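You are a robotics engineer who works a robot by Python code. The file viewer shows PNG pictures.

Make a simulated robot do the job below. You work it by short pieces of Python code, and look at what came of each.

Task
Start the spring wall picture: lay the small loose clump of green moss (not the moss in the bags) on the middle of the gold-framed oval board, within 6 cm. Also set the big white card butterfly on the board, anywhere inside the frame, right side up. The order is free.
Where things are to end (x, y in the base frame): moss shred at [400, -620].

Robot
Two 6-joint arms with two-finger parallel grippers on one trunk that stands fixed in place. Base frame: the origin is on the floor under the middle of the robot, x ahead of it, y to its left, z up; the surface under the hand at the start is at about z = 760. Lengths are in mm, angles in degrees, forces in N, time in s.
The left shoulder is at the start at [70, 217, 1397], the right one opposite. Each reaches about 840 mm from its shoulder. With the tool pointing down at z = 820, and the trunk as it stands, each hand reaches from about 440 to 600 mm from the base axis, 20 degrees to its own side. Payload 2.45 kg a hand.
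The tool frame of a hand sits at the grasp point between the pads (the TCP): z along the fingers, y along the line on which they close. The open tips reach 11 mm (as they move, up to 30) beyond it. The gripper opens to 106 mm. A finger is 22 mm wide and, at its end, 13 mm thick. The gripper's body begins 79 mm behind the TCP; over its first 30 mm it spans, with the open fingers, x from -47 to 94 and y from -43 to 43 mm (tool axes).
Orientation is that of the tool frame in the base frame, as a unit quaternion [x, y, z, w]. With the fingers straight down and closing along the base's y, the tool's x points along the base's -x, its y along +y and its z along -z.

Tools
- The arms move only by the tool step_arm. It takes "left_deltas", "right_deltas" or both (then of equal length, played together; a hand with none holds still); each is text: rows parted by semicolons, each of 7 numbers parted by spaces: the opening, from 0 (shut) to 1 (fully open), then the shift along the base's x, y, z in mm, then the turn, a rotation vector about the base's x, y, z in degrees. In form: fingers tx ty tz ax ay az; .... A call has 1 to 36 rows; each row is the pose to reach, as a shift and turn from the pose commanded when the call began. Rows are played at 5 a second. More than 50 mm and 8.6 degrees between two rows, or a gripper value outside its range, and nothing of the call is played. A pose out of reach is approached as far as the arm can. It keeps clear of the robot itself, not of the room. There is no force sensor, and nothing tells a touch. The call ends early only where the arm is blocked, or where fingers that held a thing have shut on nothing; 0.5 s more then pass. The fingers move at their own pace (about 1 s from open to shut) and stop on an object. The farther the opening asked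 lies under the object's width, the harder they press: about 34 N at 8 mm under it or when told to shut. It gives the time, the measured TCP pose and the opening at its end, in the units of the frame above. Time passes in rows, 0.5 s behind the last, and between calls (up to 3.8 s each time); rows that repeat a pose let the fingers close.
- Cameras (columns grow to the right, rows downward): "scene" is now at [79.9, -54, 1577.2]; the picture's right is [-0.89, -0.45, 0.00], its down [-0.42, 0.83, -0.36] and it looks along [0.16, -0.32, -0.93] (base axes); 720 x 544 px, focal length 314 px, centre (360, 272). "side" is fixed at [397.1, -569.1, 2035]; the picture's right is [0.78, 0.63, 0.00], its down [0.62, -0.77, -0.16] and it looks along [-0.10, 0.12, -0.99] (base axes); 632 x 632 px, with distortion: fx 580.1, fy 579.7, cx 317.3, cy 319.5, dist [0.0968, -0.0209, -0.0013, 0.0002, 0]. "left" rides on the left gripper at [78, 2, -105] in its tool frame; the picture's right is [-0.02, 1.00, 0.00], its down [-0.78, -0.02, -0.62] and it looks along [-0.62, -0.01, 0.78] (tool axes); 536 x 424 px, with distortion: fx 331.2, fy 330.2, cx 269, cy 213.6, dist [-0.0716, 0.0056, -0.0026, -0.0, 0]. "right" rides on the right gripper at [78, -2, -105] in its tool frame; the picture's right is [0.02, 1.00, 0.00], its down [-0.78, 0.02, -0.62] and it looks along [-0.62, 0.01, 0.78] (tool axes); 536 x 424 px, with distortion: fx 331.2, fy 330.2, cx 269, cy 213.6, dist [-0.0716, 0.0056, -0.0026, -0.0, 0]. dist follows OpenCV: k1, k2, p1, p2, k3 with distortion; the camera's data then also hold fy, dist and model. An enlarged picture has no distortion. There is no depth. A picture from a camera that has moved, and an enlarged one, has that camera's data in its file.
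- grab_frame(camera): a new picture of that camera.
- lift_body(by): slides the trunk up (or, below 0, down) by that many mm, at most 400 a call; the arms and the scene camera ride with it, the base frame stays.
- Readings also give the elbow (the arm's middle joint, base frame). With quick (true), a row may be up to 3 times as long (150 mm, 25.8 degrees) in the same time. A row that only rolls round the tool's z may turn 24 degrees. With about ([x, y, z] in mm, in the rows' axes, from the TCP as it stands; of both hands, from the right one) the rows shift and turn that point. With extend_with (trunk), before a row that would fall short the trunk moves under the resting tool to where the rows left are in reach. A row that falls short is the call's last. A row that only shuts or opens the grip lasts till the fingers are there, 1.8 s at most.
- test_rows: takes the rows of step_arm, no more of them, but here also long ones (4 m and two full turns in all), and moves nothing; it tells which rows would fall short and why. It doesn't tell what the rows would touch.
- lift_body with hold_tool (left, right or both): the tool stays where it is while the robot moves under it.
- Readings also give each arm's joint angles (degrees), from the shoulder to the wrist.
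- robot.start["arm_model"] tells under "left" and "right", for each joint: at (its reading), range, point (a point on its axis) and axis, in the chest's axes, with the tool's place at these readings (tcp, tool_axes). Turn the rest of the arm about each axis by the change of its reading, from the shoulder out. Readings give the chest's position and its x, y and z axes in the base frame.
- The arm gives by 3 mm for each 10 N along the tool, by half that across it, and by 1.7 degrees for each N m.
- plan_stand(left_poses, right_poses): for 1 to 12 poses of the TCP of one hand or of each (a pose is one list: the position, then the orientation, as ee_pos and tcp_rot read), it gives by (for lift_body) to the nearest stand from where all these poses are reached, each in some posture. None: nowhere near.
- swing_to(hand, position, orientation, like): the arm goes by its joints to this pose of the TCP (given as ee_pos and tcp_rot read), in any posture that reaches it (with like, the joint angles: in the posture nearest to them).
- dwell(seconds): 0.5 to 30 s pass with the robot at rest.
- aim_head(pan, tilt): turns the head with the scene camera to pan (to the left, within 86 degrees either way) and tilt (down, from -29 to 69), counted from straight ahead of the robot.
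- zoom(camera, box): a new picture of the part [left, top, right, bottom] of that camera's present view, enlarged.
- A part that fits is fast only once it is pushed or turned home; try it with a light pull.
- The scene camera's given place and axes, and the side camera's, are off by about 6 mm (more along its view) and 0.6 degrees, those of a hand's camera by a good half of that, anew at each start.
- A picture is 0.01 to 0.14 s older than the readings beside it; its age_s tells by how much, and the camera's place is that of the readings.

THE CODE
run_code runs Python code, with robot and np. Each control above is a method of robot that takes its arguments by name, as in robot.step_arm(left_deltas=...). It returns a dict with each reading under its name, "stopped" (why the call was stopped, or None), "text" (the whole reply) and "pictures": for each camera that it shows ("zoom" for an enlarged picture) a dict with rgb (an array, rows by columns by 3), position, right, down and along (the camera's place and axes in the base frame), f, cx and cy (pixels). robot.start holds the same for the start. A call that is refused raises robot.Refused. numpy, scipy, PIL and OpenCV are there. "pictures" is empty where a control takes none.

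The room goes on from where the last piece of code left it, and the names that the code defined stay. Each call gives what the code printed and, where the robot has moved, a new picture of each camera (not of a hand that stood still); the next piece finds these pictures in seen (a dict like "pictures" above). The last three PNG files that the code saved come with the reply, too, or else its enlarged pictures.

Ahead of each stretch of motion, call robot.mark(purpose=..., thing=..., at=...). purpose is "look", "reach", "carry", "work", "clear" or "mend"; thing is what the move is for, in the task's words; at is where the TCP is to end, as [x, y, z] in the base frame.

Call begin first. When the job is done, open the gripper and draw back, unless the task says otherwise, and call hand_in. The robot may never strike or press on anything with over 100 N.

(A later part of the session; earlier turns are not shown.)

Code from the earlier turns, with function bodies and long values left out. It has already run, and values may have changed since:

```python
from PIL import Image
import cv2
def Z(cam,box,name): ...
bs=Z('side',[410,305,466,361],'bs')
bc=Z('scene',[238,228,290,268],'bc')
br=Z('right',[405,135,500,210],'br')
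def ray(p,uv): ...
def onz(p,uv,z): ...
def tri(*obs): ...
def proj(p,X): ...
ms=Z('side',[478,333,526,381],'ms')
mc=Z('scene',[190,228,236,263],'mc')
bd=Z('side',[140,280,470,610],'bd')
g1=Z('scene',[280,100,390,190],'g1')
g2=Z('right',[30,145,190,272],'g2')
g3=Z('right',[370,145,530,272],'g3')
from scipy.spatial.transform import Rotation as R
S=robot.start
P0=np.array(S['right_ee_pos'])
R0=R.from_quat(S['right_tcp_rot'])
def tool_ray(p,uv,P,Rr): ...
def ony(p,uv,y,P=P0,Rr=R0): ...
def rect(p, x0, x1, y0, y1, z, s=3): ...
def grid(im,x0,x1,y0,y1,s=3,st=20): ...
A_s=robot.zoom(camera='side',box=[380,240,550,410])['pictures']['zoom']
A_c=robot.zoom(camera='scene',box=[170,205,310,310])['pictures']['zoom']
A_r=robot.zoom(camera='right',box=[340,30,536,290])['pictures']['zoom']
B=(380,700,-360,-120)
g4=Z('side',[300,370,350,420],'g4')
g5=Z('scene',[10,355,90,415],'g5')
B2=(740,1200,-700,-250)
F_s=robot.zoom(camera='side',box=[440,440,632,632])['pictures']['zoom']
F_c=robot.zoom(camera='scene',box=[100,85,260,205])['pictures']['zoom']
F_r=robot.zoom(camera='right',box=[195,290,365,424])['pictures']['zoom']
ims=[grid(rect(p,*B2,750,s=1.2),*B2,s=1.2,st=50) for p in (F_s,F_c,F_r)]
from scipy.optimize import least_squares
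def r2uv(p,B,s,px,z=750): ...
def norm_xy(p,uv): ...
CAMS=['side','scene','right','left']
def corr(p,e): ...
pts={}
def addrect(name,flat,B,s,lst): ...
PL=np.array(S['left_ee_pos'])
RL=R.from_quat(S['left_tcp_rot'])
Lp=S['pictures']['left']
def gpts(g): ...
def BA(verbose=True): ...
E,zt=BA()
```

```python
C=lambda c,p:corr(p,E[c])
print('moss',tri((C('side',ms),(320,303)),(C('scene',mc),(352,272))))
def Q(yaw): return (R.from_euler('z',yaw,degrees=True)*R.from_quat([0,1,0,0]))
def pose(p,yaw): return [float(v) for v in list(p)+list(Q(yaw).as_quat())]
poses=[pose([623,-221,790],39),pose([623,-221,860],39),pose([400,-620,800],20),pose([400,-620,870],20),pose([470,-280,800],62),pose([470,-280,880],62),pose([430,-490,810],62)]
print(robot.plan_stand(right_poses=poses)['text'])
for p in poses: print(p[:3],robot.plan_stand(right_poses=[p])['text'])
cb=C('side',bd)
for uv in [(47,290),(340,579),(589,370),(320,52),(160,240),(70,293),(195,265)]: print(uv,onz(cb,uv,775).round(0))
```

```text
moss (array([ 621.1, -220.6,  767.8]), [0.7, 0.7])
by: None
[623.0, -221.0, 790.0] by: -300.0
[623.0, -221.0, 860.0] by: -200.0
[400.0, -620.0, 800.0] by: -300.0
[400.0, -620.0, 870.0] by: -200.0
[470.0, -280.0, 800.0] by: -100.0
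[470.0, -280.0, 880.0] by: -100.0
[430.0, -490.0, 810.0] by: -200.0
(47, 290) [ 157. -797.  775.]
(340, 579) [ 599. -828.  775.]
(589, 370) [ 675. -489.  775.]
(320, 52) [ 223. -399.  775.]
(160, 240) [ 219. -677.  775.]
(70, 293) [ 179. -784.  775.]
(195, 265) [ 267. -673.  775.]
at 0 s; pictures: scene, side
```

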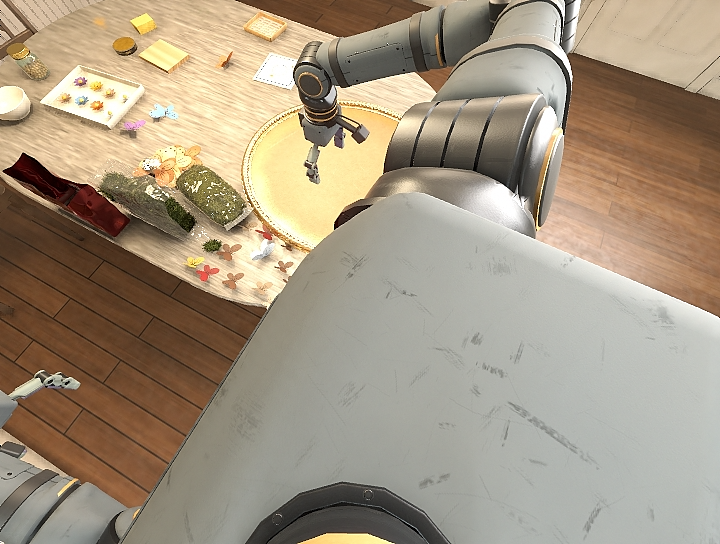

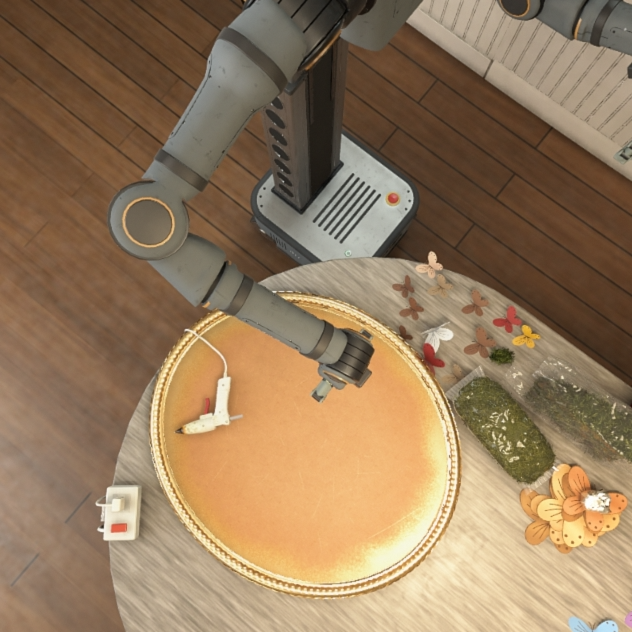

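```python
AM=S['arm_model']['right'];JI=[0,1,3,4,5,6]
CH=np.array(S['chest position']);CA=np.array(S['chest axes']).T
def fk(q,dz=0,am=AM):
    Rm=np.eye(3);t=np.zeros(3);js=[]
    for i in range(7):
        a=np.array(am['axis'][i]);p=np.array(am['point'][i])
        js.append(CH+[0,0,dz]+CA@(Rm@p+t))
        if i==2: continue
        r=R.from_rotvec(a/np.linalg.norm(a)*np.radians(q[i]-am['at'][i])).as_matrix()
        t=Rm@(p-r@p)+t;Rm=Rm@r
    return CH+[0,0,dz]+CA@(Rm@np.array(am['tcp'])+t),R.from_matrix(CA@Rm@np.array(am['tool_axes']).T),js
def ik(P,Rr,dz,q0=None):
    q=np.array(AM['at'] if q0 is None else q0,float)
    def f(x):
        q[JI]=x;p,r,_=fk(q,dz);return np.r_[p-P,3*np.degrees((r*Rr.inv()).as_rotvec())]
    s=least_squares(f,q[JI].copy());q[JI]=s.x
    return q.copy(),np.linalg.norm(s.fun)
print(fk(AM['at'])[0])
for dz in (-150,-200,-230,-260,-300):
    print(dz)
    for p in poses:
        q,e=ik(np.array(p[:3]),R.from_quat(p[3:]),dz)
        print('  ',p[:3],q.round(0),round(e,1),'elbow',fk(q,dz)[2][3].round(0))
```

```text
[ 368.88975 -477.07467  991.46483]
-150
   [623.0, -221.0, 790.0] [ 46.   0.   0.  40.   0. -86. -39.] 0.0 elbow [ 304. -219. 1061.]
   [623.0, -221.0, 860.0] [ 45.   0.   0.  54.   0. -99. -39.] 0.0 elbow [ 300. -219. 1056.]
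   [400.0, -620.0, 800.0] [  9.  55.   0.  58.  55. -81. -46.] 0.0 elbow [ 126. -461. 1085.]
   [400.0, -620.0, 870.0] [-56. 114.   0.  69. 135. -47. -47.] 0.0 elbow [ 187. -488. 1292.]
   [470.0, -280.0, 800.0] [  10.   12.    0.   94.   12. -104.  -61.] 0.0 elbow [ 150. -279.  966.]
   [470.0, -280.0, 880.0] [  14.   14.    0.  103.   16. -117.  -58.] 0.0 elbow [ 170. -291.  976.]
   [430.0, -490.0, 810.0] [  3.  49.   0.  83.  48. -89. -67.] 0.0 elbow [ 111. -440. 1052.]
-200
   [623.0, -221.0, 790.0] [ 44.   0.   0.  51.   0. -95. -39.] 0.0 elbow [ 299. -219. 1006.]
   [623.0, -221.0, 860.0] [  46.    1.    0.   60.    0. -107.  -39.] 0.0 elbow [ 306. -219. 1014.]
   [400.0, -620.0, 800.0] [  5.  63.   0.  66.  63. -84. -41.] 0.0 elbow [ 111. -481. 1064.]
   [400.0, -620.0, 870.0] [  0.  75.   0.  73.  75. -86. -36.] 0.0 elbow [ 100. -504. 1118.]
   [470.0, -280.0, 800.0] [  12.   14.    0.  100.   14. -112.  -59.] 0.0 elbow [ 161. -287.  921.]
   [470.0, -280.0, 880.0] [  19.   16.    0.  107.   18. -125.  -56.] 0.0 elbow [ 190. -298.  936.]
   [430.0, -490.0, 810.0] [  3.  56.   0.  89.  55. -92. -63.] 0.0 elbow [ 108. -462. 1031.]
-230
   [623.0, -221.0, 790.0] [  45.    1.    0.   56.    0. -101.  -39.] 0.0 elbow [ 301. -219.  977.]
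   [623.0, -221.0, 860.0] [  48.    1.    0.   63.    0. -111.  -39.] 0.0 elbow [ 311. -219.  991.]
   [400.0, -620.0, 800.0] [-52. 113.   0.  70. 131. -49. -45.] 0.0 elbow [ 178. -491. 1214.]
   [400.0, -620.0, 870.0] [ -3.  81.   0.  75.  82. -85. -35.] 0.0 elbow [  97. -511. 1119.]
   [470.0, -280.0, 800.0] [  14.   14.    0.  103.   16. -117.  -58.] 0.0 elbow [ 170. -291.  896.]
   [470.0, -280.0, 880.0] [  22.   16.    0.  108.   20. -129.  -55.] 0.0 elbow [ 204. -301.  914.]
   [430.0, -490.0, 810.0] [  3.  60.   0.  92.  60. -94. -60.] 0.0 elbow [ 107. -474. 1020.]
-260
   [623.0, -221.0, 790.0] [  46.    1.    0.   59.    0. -105.  -39.] 0.0 elbow [ 304. -219.  952.]
   [623.0, -221.0, 860.0] [  50.    1.    0.   64.    0. -115.  -39.] 0.0 elbow [ 317. -219.  970.]
   [400.0, -620.0, 800.0] [  1.  73.   0.  73.  73. -86. -37.] 0.0 elbow [ 101. -501. 1050.]
   [400.0, -620.0, 870.0] [ -9.  90.   0.  76.  92. -82. -34.] 0.9 elbow [  99. -514. 1133.]
   [470.0, -280.0, 800.0] [  17.   15.    0.  106.   17. -122.  -57.] 0.0 elbow [ 181. -295.  871.]
   [470.0, -280.0, 880.0] [  26.   17.    0.  109.   21. -134.  -54.] 0.0 elbow [ 219. -303.  893.]
   [430.0, -490.0, 810.0] [  3.  64.   0.  94.  65. -95. -58.] 0.0 elbow [ 107. -485. 1011.]
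-300
   [623.0, -221.0, 790.0] [  48.    1.    0.   63.    0. -111.  -39.] 0.0 elbow [ 311. -219.  921.]
   [623.0, -221.0, 860.0] [  54.    1.    0.   66.    0. -119.  -39.] 0.0 elbow [ 327. -219.  945.]
   [400.0, -620.0, 800.0] [ -3.  81.   0.  75.  82. -85. -35.] 0.0 elbow [  97. -511. 1049.]
   [400.0, -620.0, 870.0] [ -2.  90.   0.  76.  91. -89. -34.] 3.1 elbow [  99. -514. 1097.]
   [470.0, -280.0, 800.0] [  21.   16.    0.  108.   19. -128.  -56.] 0.0 elbow [ 199. -300.  841.]
   [470.0, -280.0, 880.0] [  31.   17.    0.  110.   23. -140.  -53.] 0.0 elbow [ 242. -304.  869.]
   [430.0, -490.0, 810.0] [-27. 110.   0.  96. 107. -61. -55.] 0.0 elbow [ 142. -496. 1175.]
at 0 s; pictures: none, as the robot has not moved
```

```python
def rowstr(rows): return '; '.join(' '.join(f'{v:.3f}' for v in r) for r in rows)
def mkrow(g,P,Rr,Pc,Rc): return [g,*(np.array(P)-Pc),*np.degrees((Rr*Rc.inv()).as_rotvec())]
dz=-135
seq=[([371,-479,854],0),([490,-350,872],20),([621,-221,860],39),([621,-221,785],39),([621,-221,860],39),([500,-420,865],30),([400,-620,800],20),([400,-620,850],20),([465,-280,865],62),([465,-280,795],62),([455,-250,800],62),([455,-250,860],62),([430,-490,860],50),([430,-490,810],50)]
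rows=[mkrow(1,np.array(p)-[0,0,dz],Q(y),P0,R0) for p,y in seq]
print(robot.test_rows(right_deltas=rowstr(rows))['text'])
q=AM['at']
for p,y in seq:
    q,e=ik(np.array(p),Q(y),dz,q);print(p,q.round(0),round(e,1))
A_sC,A_cC,A_rC=C('side',A_s),C('scene',A_c),C('right',A_r)
def trr(a_,b_,c_=None):
    o=[(A_sC,r2uv(A_s,B,3,a_)),(A_cC,r2uv(A_c,B,3,b_))]
    if c_: o.append((A_rC,r2uv(A_r,B,3,c_)))
    return tri(*o)
print('bag corner',trr((428,266),(481,201)))
print('red fore dots',trr((539,598),(579,543)),trr((549,628),(586,590)),trr((565,624),(598,593)))
print('brown hind dots',trr((253,284),(264,253)),trr((270,284),(278,262)))
print('small brown hind dot',trr((368,787),(377,766),(308,798)))
```

```text
every row is in reach
[371, -479, 854] [-23.  77.   0. 100.  73. -70.  11.] 0.0
[490, -350, 872] [  17.   25.    0.   92.   25. -108.  -19.] 0.0
[621, -221, 860] [ 44.   0.   0.  53.   0. -97. -39.] 0.0
[621, -221, 785] [ 47.   0.   0.  35.   0. -81. -39.] 0.0
[621, -221, 860] [ 44.   0.   0.  53.   0. -97. -39.] 0.0
[500, -420, 865] [  20.   33.    0.   81.   32. -102.  -35.] 0.0
[400, -620, 800] [ 11.  53.   0.  56.  53. -80. -47.] 0.0
[400, -620, 850] [  6.  60.   0.  64.  60. -83. -42.] 0.0
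[465, -280, 865] [  11.   14.    0.  101.   15. -112.  -59.] 0.0
[465, -280, 795] [   9.   12.    0.   92.   12. -101.  -62.] 0.0
[455, -250, 800] [   7.    7.    0.   96.    7. -103.  -61.] 0.0
[455, -250, 860] [   9.    8.    0.  104.    8. -113.  -60.] 0.0
[430, -490, 860] [  3.  53.   0.  88.  53. -91. -52.] 0.0
[430, -490, 810] [  4.  47.   0.  81.  46. -88. -56.] 0.0
bag corner (array([ 593.3, -270.9,  794.6]), [0.2, 0.2])
red fore dots (array([ 487.7, -305. ,  791.1]), [1.4, 1.4]) (array([ 477.1, -308.2,  785.6]), [0.3, 0.3]) (array([ 478.3, -313. ,  782.2]), [0.7, 0.7])
brown hind dots (array([ 591.4, -207.4,  770.1]), [0.4, 0.4]) (array([ 591.6, -212.4,  766.2]), [0.2, 0.2])
small brown hind dot (array([ 425.8, -245.6,  771. ]), [0.3, 0.5, 0.8])
at 0 s; pictures: scene, side
```

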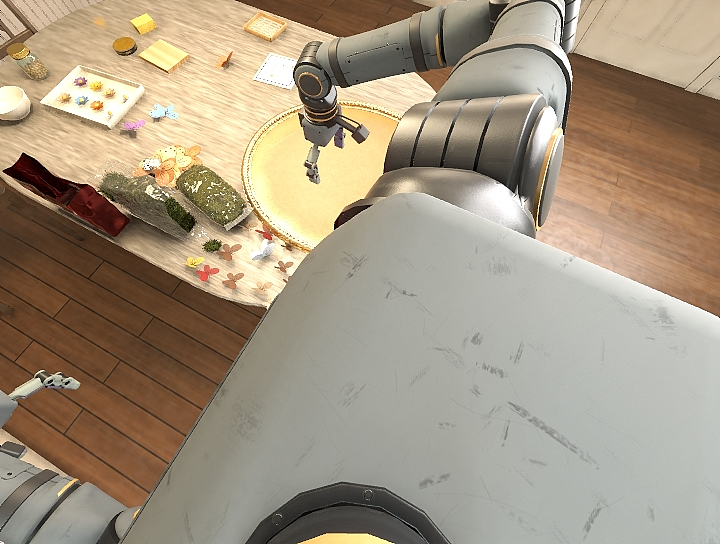

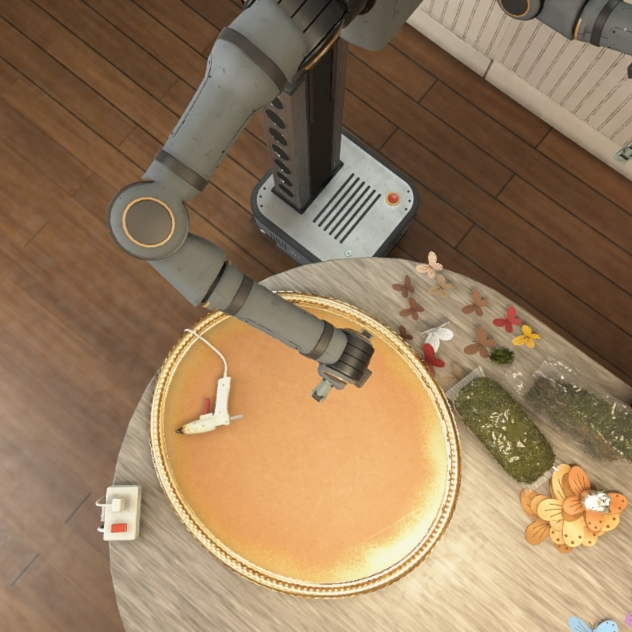

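```python
Bs=C('side',robot.zoom(camera='side',box=[300,370,470,540])['pictures']['zoom'])
Br=C('right',robot.zoom(camera='right',box=[60,20,420,305])['pictures']['zoom'])
def hp(im,s1=1,s2=6):
    g=im.astype('f4')[...,1:].mean(-1);return cv2.GaussianBlur(g,(0,0),s1)-cv2.GaussianBlur(g,(0,0),s2)
def sweep(p1,p2,Bx,zs,s=2):
    out=[]
    for z in zs:
        a_=hp(rect(p1,*Bx,z,s));b_=hp(rect(p2,*Bx,z,s))
        m=cv2.matchTemplate(a_,b_[3:-3,3:-3],cv2.TM_CCOEFF_NORMED)
        out.append(m[3,3])
    i=int(np.argmax(out));return zs[i],round(float(out[i]),2)
for Bx in [(440,560,-620,-500),(420,520,-500,-420),(540,620,-560,-460)]:
    print(Bx,sweep(Bs,Br,Bx,np.arange(750,810,1.)))
Bx=(400,720,-660,-320)
Image.fromarray(np.hstack([grid(rect(p,*Bx,775,2),*Bx,s=2,st=40) for p in (Bs,Br)])).save('board.png')
print('rim',sweep(A_sC,A_cC,(390,450,-352,-338),np.arange(760,830,1.),3),sweep(A_sC,A_rC,(390,450,-352,-338),np.arange(760,830,1.),3))
print('bag',sweep(C('side',robot.zoom(camera='side',box=[440,360,570,490])['pictures']['zoom']),C('scene',robot.zoom(camera='scene',box=[165,155,265,235])['pictures']['zoom']),(640,690,-370,-310),np.arange(760,860,1.),3))
```

```text
(440, 560, -620, -500) (np.float64(769.0), 0.83)
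(420, 520, -500, -420) (np.float64(768.0), 0.26)
(540, 620, -560, -460) (np.float64(768.0), 0.81)
rim (np.float64(777.0), 0.47) (np.float64(773.0), 0.65)
bag (np.float64(829.0), 0.14)
at 0 s; pictures: board.png
```

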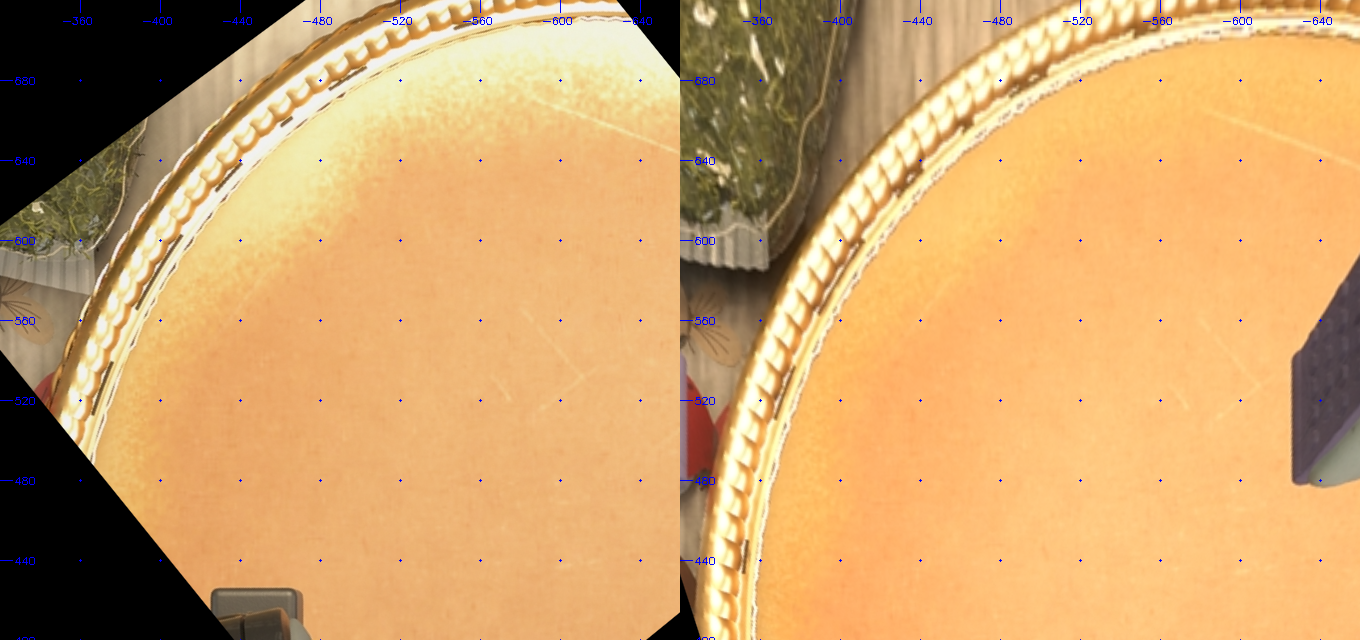

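```python
from scipy.interpolate import PchipInterpolator
cmd=dict(P=P0.copy(),yaw=0.,R=R0,g=1.)
def path(wps,step=32,nmin=3):
    # wps: (x,y,z,yaw,opening); smooth, eased path from the commanded pose
    W=np.array([[*cmd['P'],cmd['yaw'],cmd['g']]]+[list(w) for w in wps],float)
    d=np.r_[0,np.cumsum(np.maximum(np.linalg.norm(np.diff(W[:,:3],axis=0),axis=1),1e-3))]
    n=int(max(nmin,np.ceil(d[-1]/step*1.3)))
    u=np.arange(1,n+1)/n;s=(0.4*u+0.6*(3*u*u-2*u**3))*d[-1]
    V=PchipInterpolator(d,W)(s)
    return [mkrow(float(np.clip(v[4],0,1)),v[:3],Q(v[3]),cmd['P'],cmd['R']) for v in V],W[-1]
def show(r):
    print({k:r[k] for k in ('t','stopped','right_ee_pos','right_finger_gap','right_joint angles','chest position')},'rot err',np.degrees((R.from_quat(r['right_tcp_rot'])*cmd['R'].inv()).as_rotvec()).round(2))
def go(wps,step=32,nmin=3,then=()):
    rows,w=path(wps,step,nmin)
    for g in then: rows.append([g]+rows[-1][1:])
    r=robot.step_arm(right_deltas=rowstr(rows))
    cmd.update(P=w[:3].copy(),yaw=w[3],R=Q(w[3]),g=rows[-1][0]);show(r);return r
robot.mark(purpose='reach',thing='small loose clump of green moss',at=[622,-220,835])
r=robot.lift_body(by=-135);show(r)
cmd['P']=np.array(r['right_ee_pos'])
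wps=[(480,-362,868,18,.75),(600,-240,865,35,.5),(622,-220,835,36,.5)]
t=robot.test_rows(right_deltas=rowstr(path(wps)[0]))['text'];print(t)
if 'every row is in reach' in t and not r['stopped']:
    r=go(wps);print(r['text'])
```

```text
{'t': 2.3, 'stopped': None, 'right_ee_pos': [371.4, -477.1, 856.1], 'right_finger_gap': 106.2, 'right_joint angles': [-26.0, 81.8, 0.0, 101.4, 76.6, -66.1, 12.4], 'chest position': [2.0, -0.8, 1261.8]} rot err [0. 0. 0.]
every row is in reach
{'t': 6.7, 'stopped': None, 'right_ee_pos': [619.9, -219.9, 835.1], 'right_finger_gap': 54.0, 'right_joint angles': [42.1, 0.5, 0.0, 52.0, 0.6, -93.7, -36.0], 'chest position': [3.7, 0.1, 1259.6]} rot err [ 0.22 -0.29 -0.25]
t: 6.7
left_ee_pos: [531.9, 216.4, 855.0]
left_tcp_rot: [0.001, 1.0, 0.0, -0.001]
left_finger_gap: 106.3
left_joint angles: [23.0, 0.0, 0.0, 85.5, -0.1, -108.4, 0.0]
left_elbow: [215.2, 216.4, 998.9]
right_ee_pos: [619.9, -219.9, 835.1]
right_tcp_rot: [-0.307, 0.952, 0.001, 0.003]
right_finger_gap: 54.0
right_joint angles: [42.1, 0.5, 0.0, 52.0, 0.6, -93.7, -36.0]
right_elbow: [292.0, -220.7, 1060.8]
right joints allow a turn about the tool's z of: [200.0, -130.0]
trunk travel left (down, up): [-735.0, 205.0]
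chest position: [3.7, 0.1, 1259.6]
chest axes: [[1.0, 0.0, -0.0035], [0.0, 1.0, 0.0001], [0.0035, -0.0001, 1.0]]
head pan, tilt: [-63.5, 68.8]
at 7 s; pictures: scene, right, left, side
```

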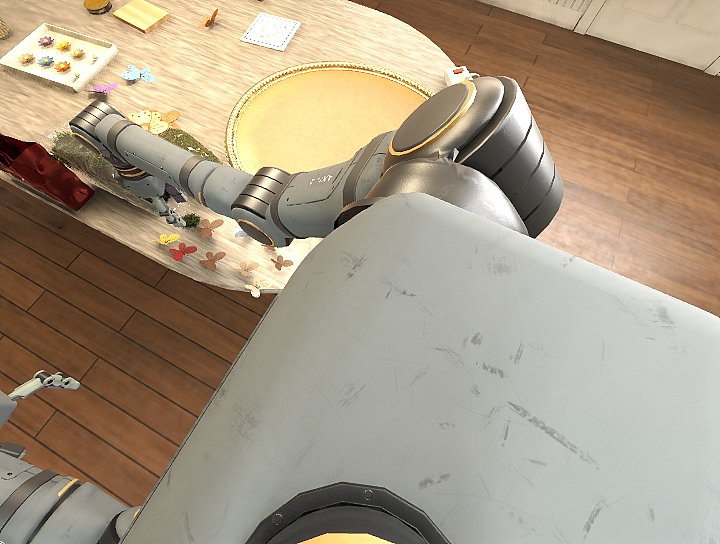

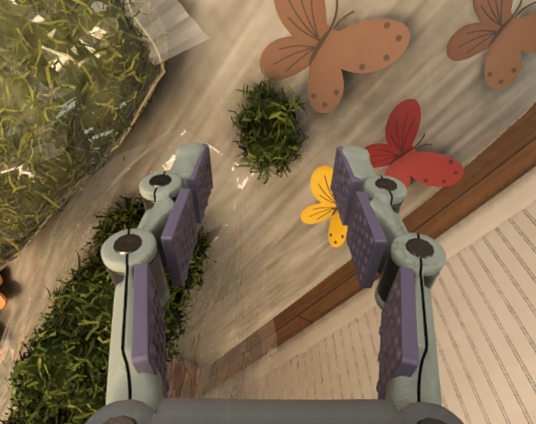

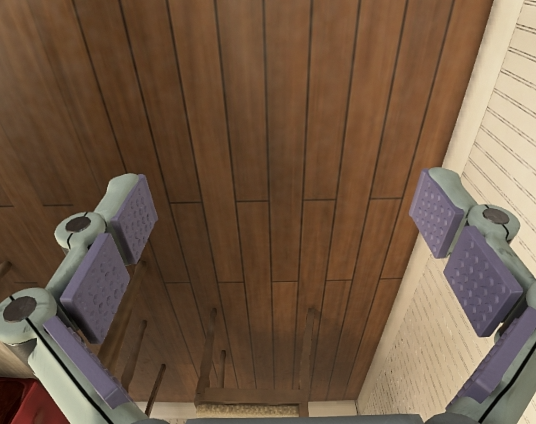

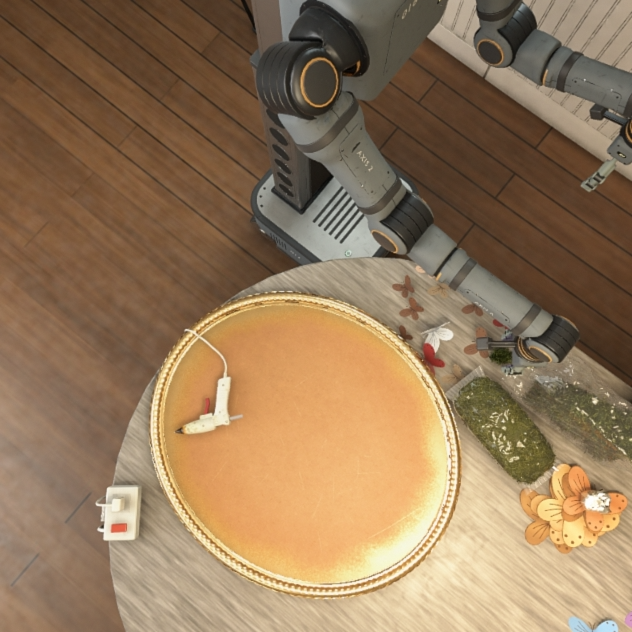

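```python
P1=np.array(r['right_ee_pos']);R1=R.from_quat(r['right_tcp_rot'])
h1=Z('right',[160,50,390,232],'h1')
c1=Z('scene',[145,180,235,250],'c1')
H1=robot.zoom(camera='right',box=[130,0,536,320])['pictures']['zoom']
B3=(540,700,-300,-130)
ims=[grid(rect(p,*B3,759,4),*B3,s=4) for p in (A_sC,C('right',H1))]
Image.fromarray(np.hstack(ims)).save('cmp.png')
```

```text
at 7 s; pictures: h1.png, c1.png, cmp.png
```

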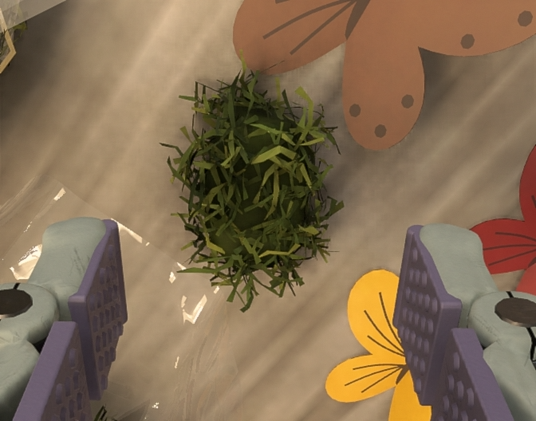

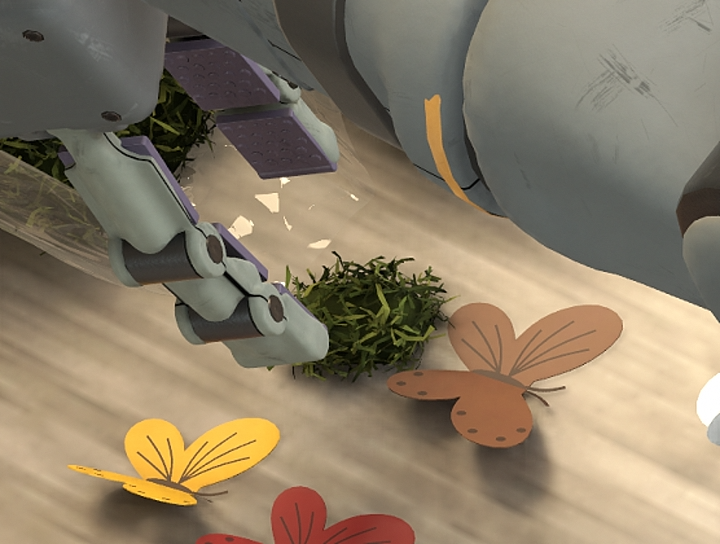

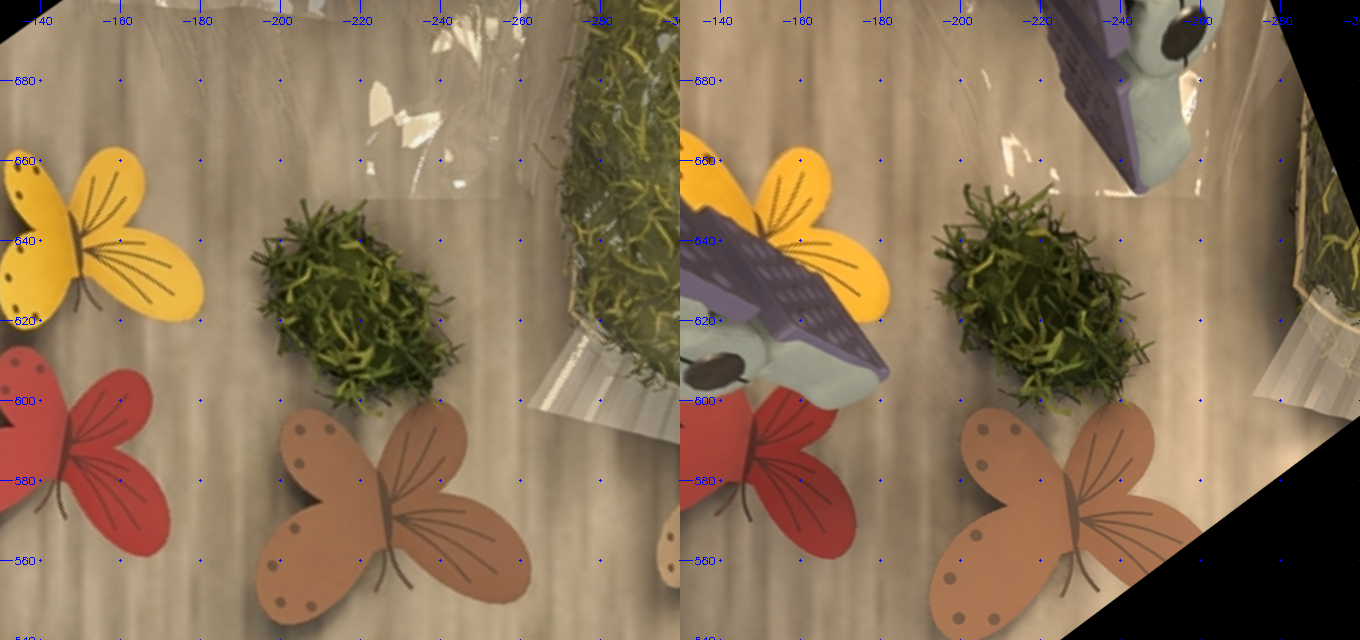

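```python
h1C=C('right',h1)
def onx(p,uv,x,P,Rr):
    o,d=tool_ray(p,uv,P,Rr); return (o+d*(x-o[0])/d[0]).round(1)
for uv,x in [((117,222),10.5),((128,317),-10.5),((408,227),10.5),((394,322),-10.5)]: print(onx(h1C,uv,x,P1,R1))
sr=C('right',seen['right'])
for uv in [(160,180),(386,184),(128,243),(420,247)]: print('cap',onx(sr,uv,12.5,P1,R1))
print('moss',tri((C('side',ms),(320,303)),(C('scene',mc),(352,272)),(h1C,(254,183)),(C('scene',c1),(365,315))))
print('top blade',sweep(C('side',ms),C('scene',mc),(610,632,-232,-210),np.arange(760,800,1.),5),sweep(C('scene',mc),h1C,(610,632,-232,-210),np.arange(760,800,1.),5))
def foot(im,Bx,s,P,yaw,gap,col=(255,0,255)):
    for sg in (1,-1):
        c=[np.array([P[0],P[1],0])+Q(yaw).apply([x,sg*y,0]) for x,y in [(11,gap/2),(-11,gap/2),(-11,gap/2+13),(11,gap/2+13)]]
        cv2.polylines(im,[np.int32([[(Bx[3]-v[1])*s,(Bx[1]-v[0])*s] for v in c])],True,col,1)
    return im
ims=[foot(grid(rect(p,*B3,765,4),*B3,s=4),B3,4,(621.5,-219),36,48) for p in (A_sC,C('right',H1))]
Image.fromarray(np.hstack(ims)).save('cmp.png')
```

```text
[ 10.5 -29.3  33.2]
[-10.5 -28.7  31.2]
[10.5 28.  33.3]
[-10.5  27.7  31. ]
cap [ 12.5 -42.1   0.6]
cap [12.5 40.5  0.4]
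cap [ 12.5 -42.7 -32.8]
cap [ 12.5  41.4 -32.7]
moss (array([ 620.4, -221.9,  766.3]), [2.6, 1.1, 2.1, 1.6])
top blade (np.float64(774.0), 0.31) (np.float64(771.0), 0.17)
at 7 s; pictures: cmp.png
```

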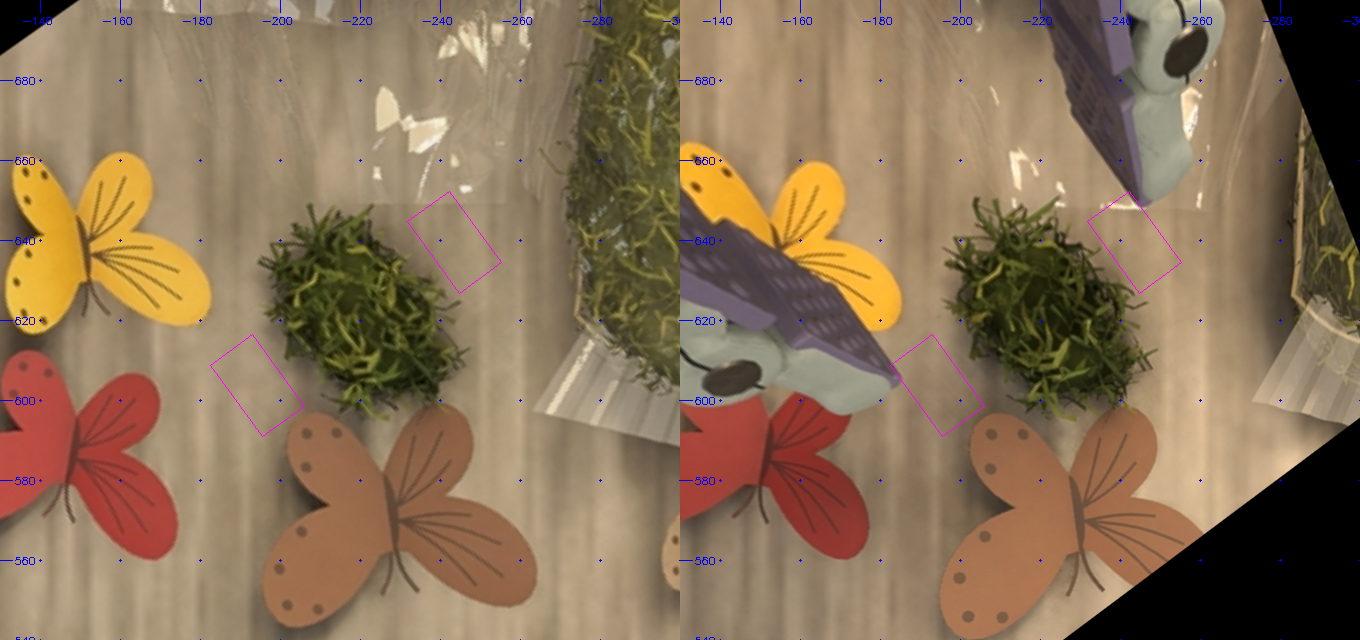

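```python
robot.mark(purpose='reach',thing='small loose clump of green moss',at=[623,-220,792])
r=go([(624,-220,815,33,.42),(624,-220,792,33,.41)],step=14)
h2=Z('right',[180,80,370,230],'h2')
c2=Z('scene',[155,185,235,245],'c2')
h2C=C('right',h2)
print(sweep(A_sC,C('right',seen['right']),(565,598,-250,-230),np.arange(750,770,.5),4))
```

```text
{'t': 8.1, 'stopped': None, 'right_ee_pos': [622.1, -220.2, 791.6], 'right_finger_gap': 44.1, 'right_joint angles': [44.6, 0.4, 0.0, 40.3, 0.5, -84.6, -33.5], 'chest position': [3.9, 0.1, 1259.6]} rot err [ 0.25 -0.04  0.1 ]
(np.float64(769.5), 0.5)
at 9 s; pictures: scene, right, side, h2.png, c2.png
```

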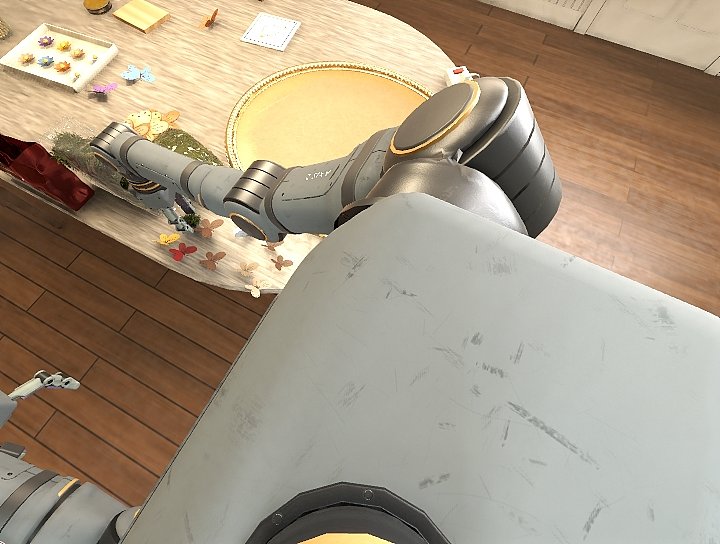

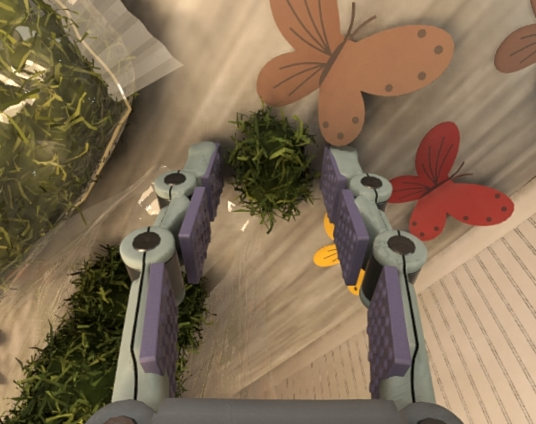

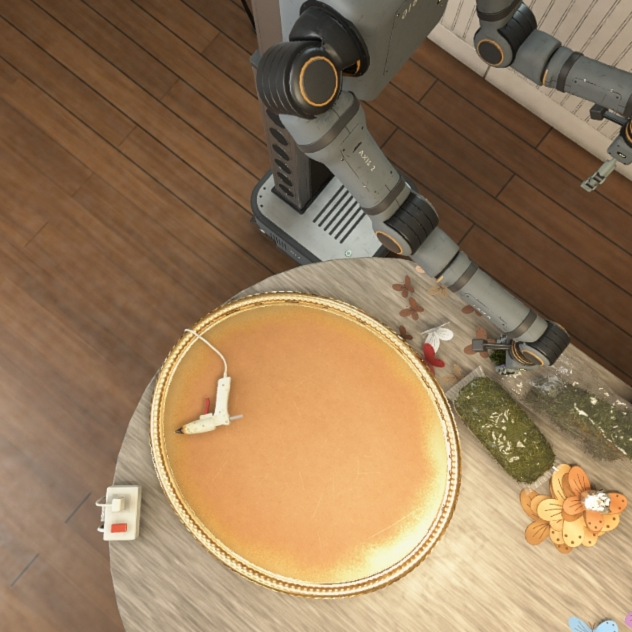

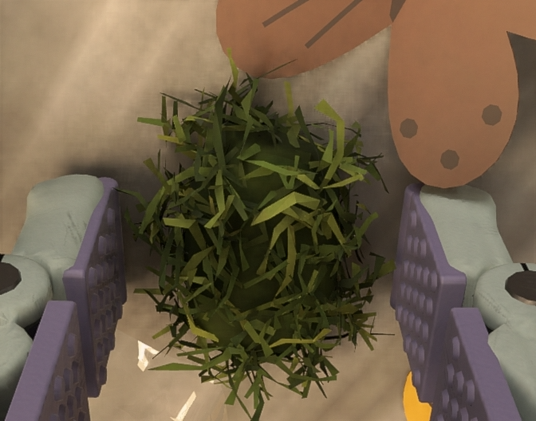

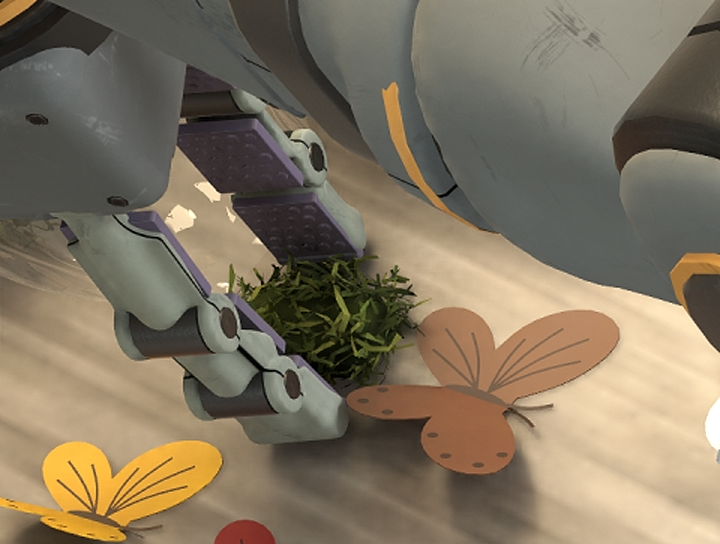

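```python
def grip(g):
    r=robot.step_arm(right_deltas=rowstr([[g,0,0,0,0,0,0]]));cmd['g']=g;show(r);return r
robot.mark(purpose='reach',thing='small loose clump of green moss',at=[623,-220,792])
r=grip(0.15)
h3=Z('right',[180,80,370,230],'h3')
```

```text
{'t': 13.8, 'stopped': None, 'right_ee_pos': [622.6, -221.2, 791.7], 'right_finger_gap': 15.8, 'right_joint angles': [44.5, 0.5, 0.0, 40.3, 0.6, -84.5, -33.5], 'chest position': [3.8, 0.1, 1259.6]} rot err [ 0.25 -0.04  0.1 ]
at 14 s; pictures: scene, right, side, h3.png
```

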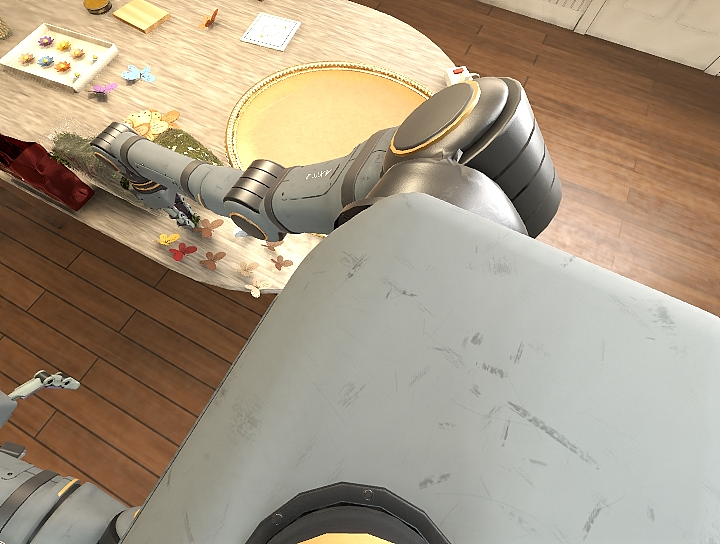

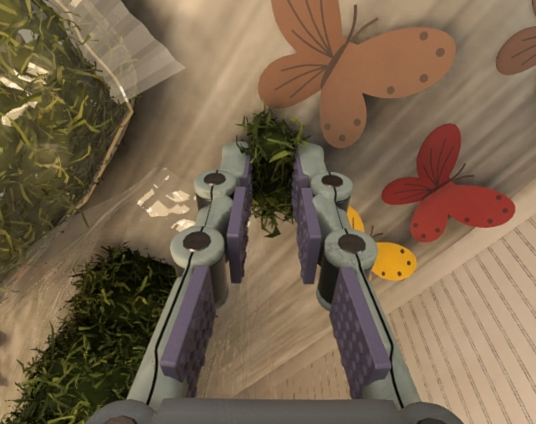

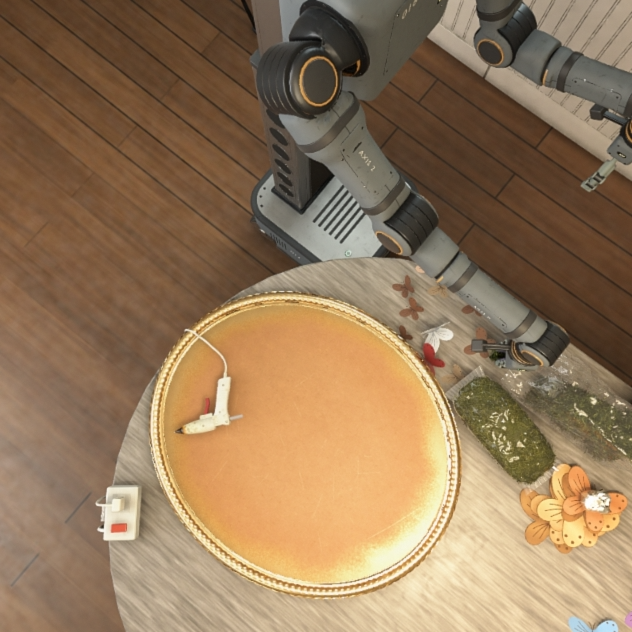

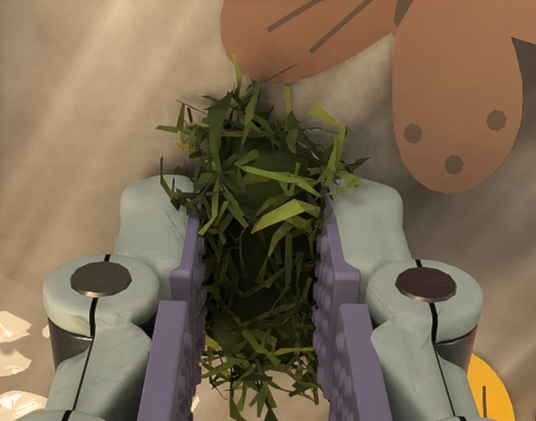

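```python
r=grip(0.07)
h4=Z('right',[180,80,370,230],'h4')
```

```text
{'t': 14.6, 'stopped': None, 'right_ee_pos': [622.9, -220.8, 791.2], 'right_finger_gap': 6.8, 'right_joint angles': [44.4, 0.3, 0.0, 40.3, 0.0, -84.3, -33.3], 'chest position': [3.8, 0.1, 1259.6]} rot err [-0.26 -0.32 -0.01]
at 15 s; pictures: scene, right, side, h4.png
```

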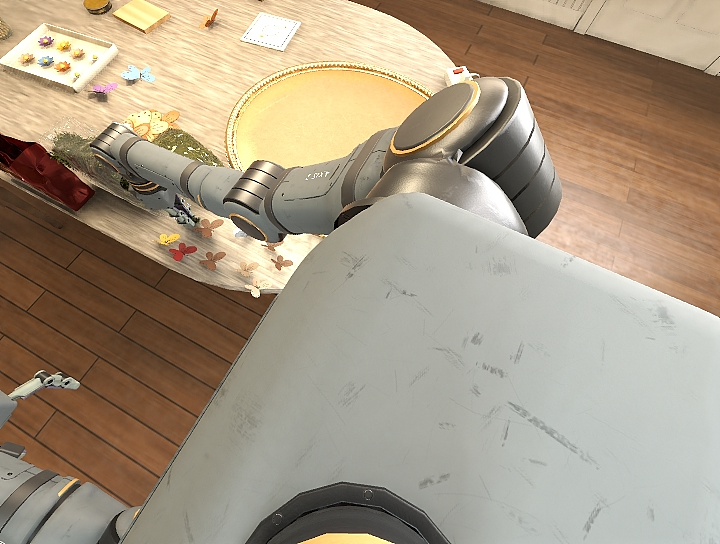

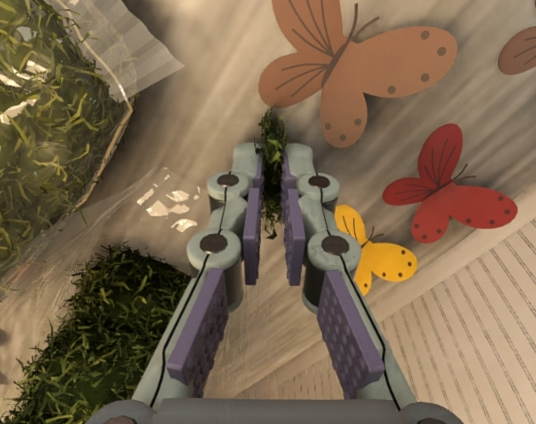

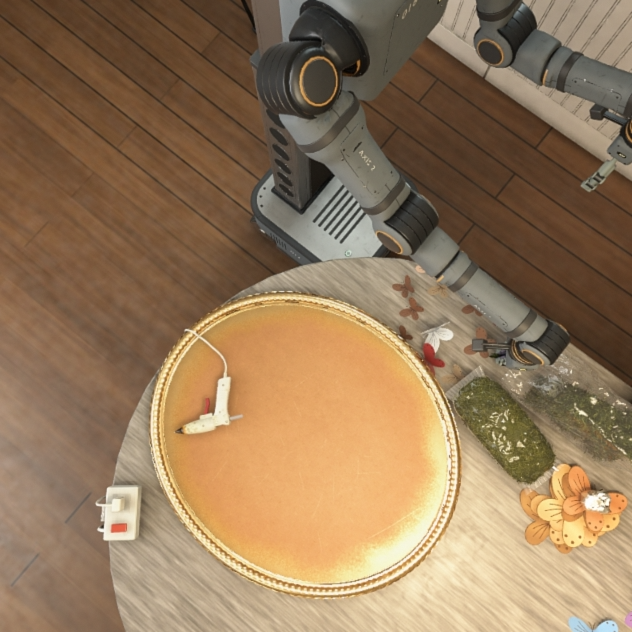

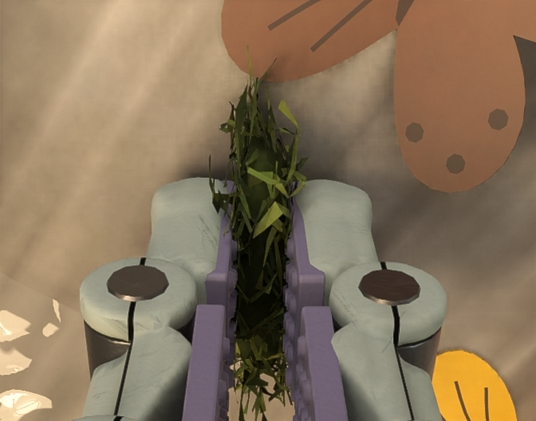

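```python
robot.mark(purpose='carry',thing='small loose clump of green moss',at=[400,-620,802])
r=go([(623,-220,830,33,.07),(610,-232,865,33,.07)],step=22)
h5=Z('right',[180,80,370,230],'h5')
```

```text
{'t': 16.1, 'stopped': None, 'right_ee_pos': [605.7, -233.7, 865.3], 'right_finger_gap': 6.4, 'right_joint angles': [39.1, 1.9, 0.0, 62.4, 1.3, -100.9, -34.1], 'chest position': [3.6, -0.0, 1259.6]} rot err [-0.12 -0.39  0.13]
at 16 s; pictures: scene, right, side, h5.png
```

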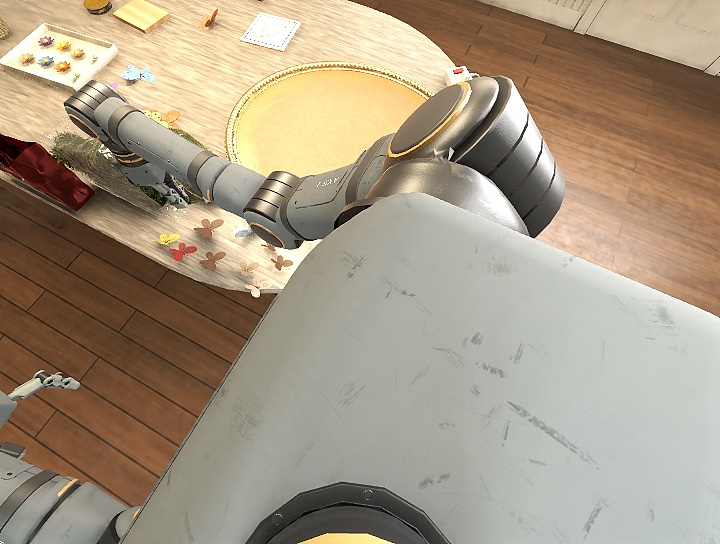

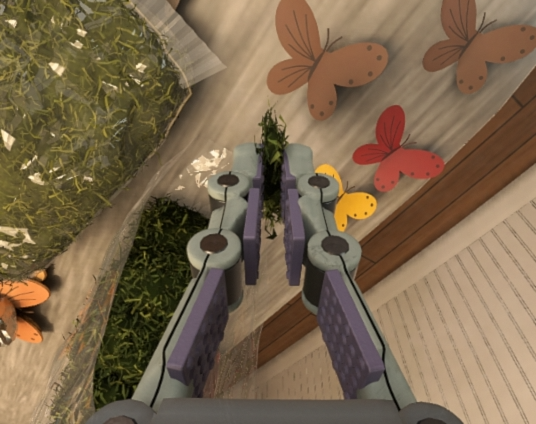

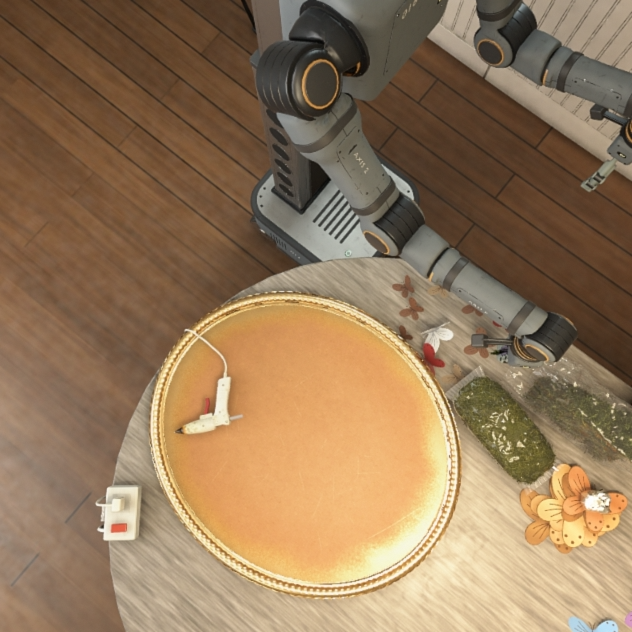

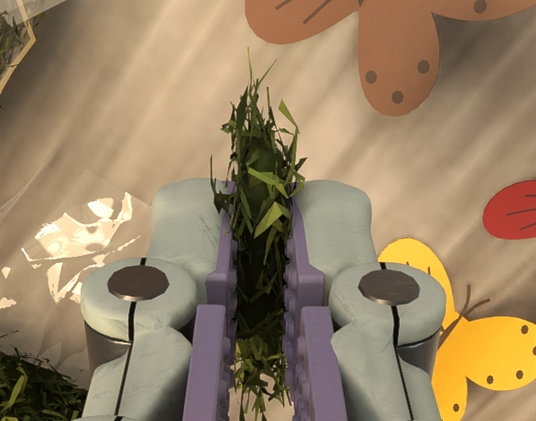

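```python
robot.mark(purpose='carry',thing='small loose clump of green moss',at=[400,-620,803])
r=go([(540,-330,872,33,.07),(412,-598,850,33,.07),(401,-620,822,33,.07),(401,-620,803,33,.07)],step=32)
h6=Z('right',[180,80,370,230],'h6')
H6=C('right',robot.zoom(camera='right',box=[0,0,536,424])['pictures']['zoom'])
for Bx in [(440,520,-720,-650),(380,440,-540,-490)]:
    print(sweep(C('side',bd),H6,Bx,np.arange(755,785,.5)))
```

```text
{'t': 21.5, 'stopped': None, 'right_ee_pos': [399.4, -620.1, 803.4], 'right_finger_gap': 6.4, 'right_joint angles': [8.4, 54.7, 0.0, 58.1, 55.3, -79.5, -59.2], 'chest position': [3.5, -1.3, 1262.4]} rot err [ 0.17 -0.19  0.1 ]
(np.float64(766.5), 0.59)
(np.float64(766.0), 0.15)
at 21 s; pictures: scene, right, side, h6.png
```

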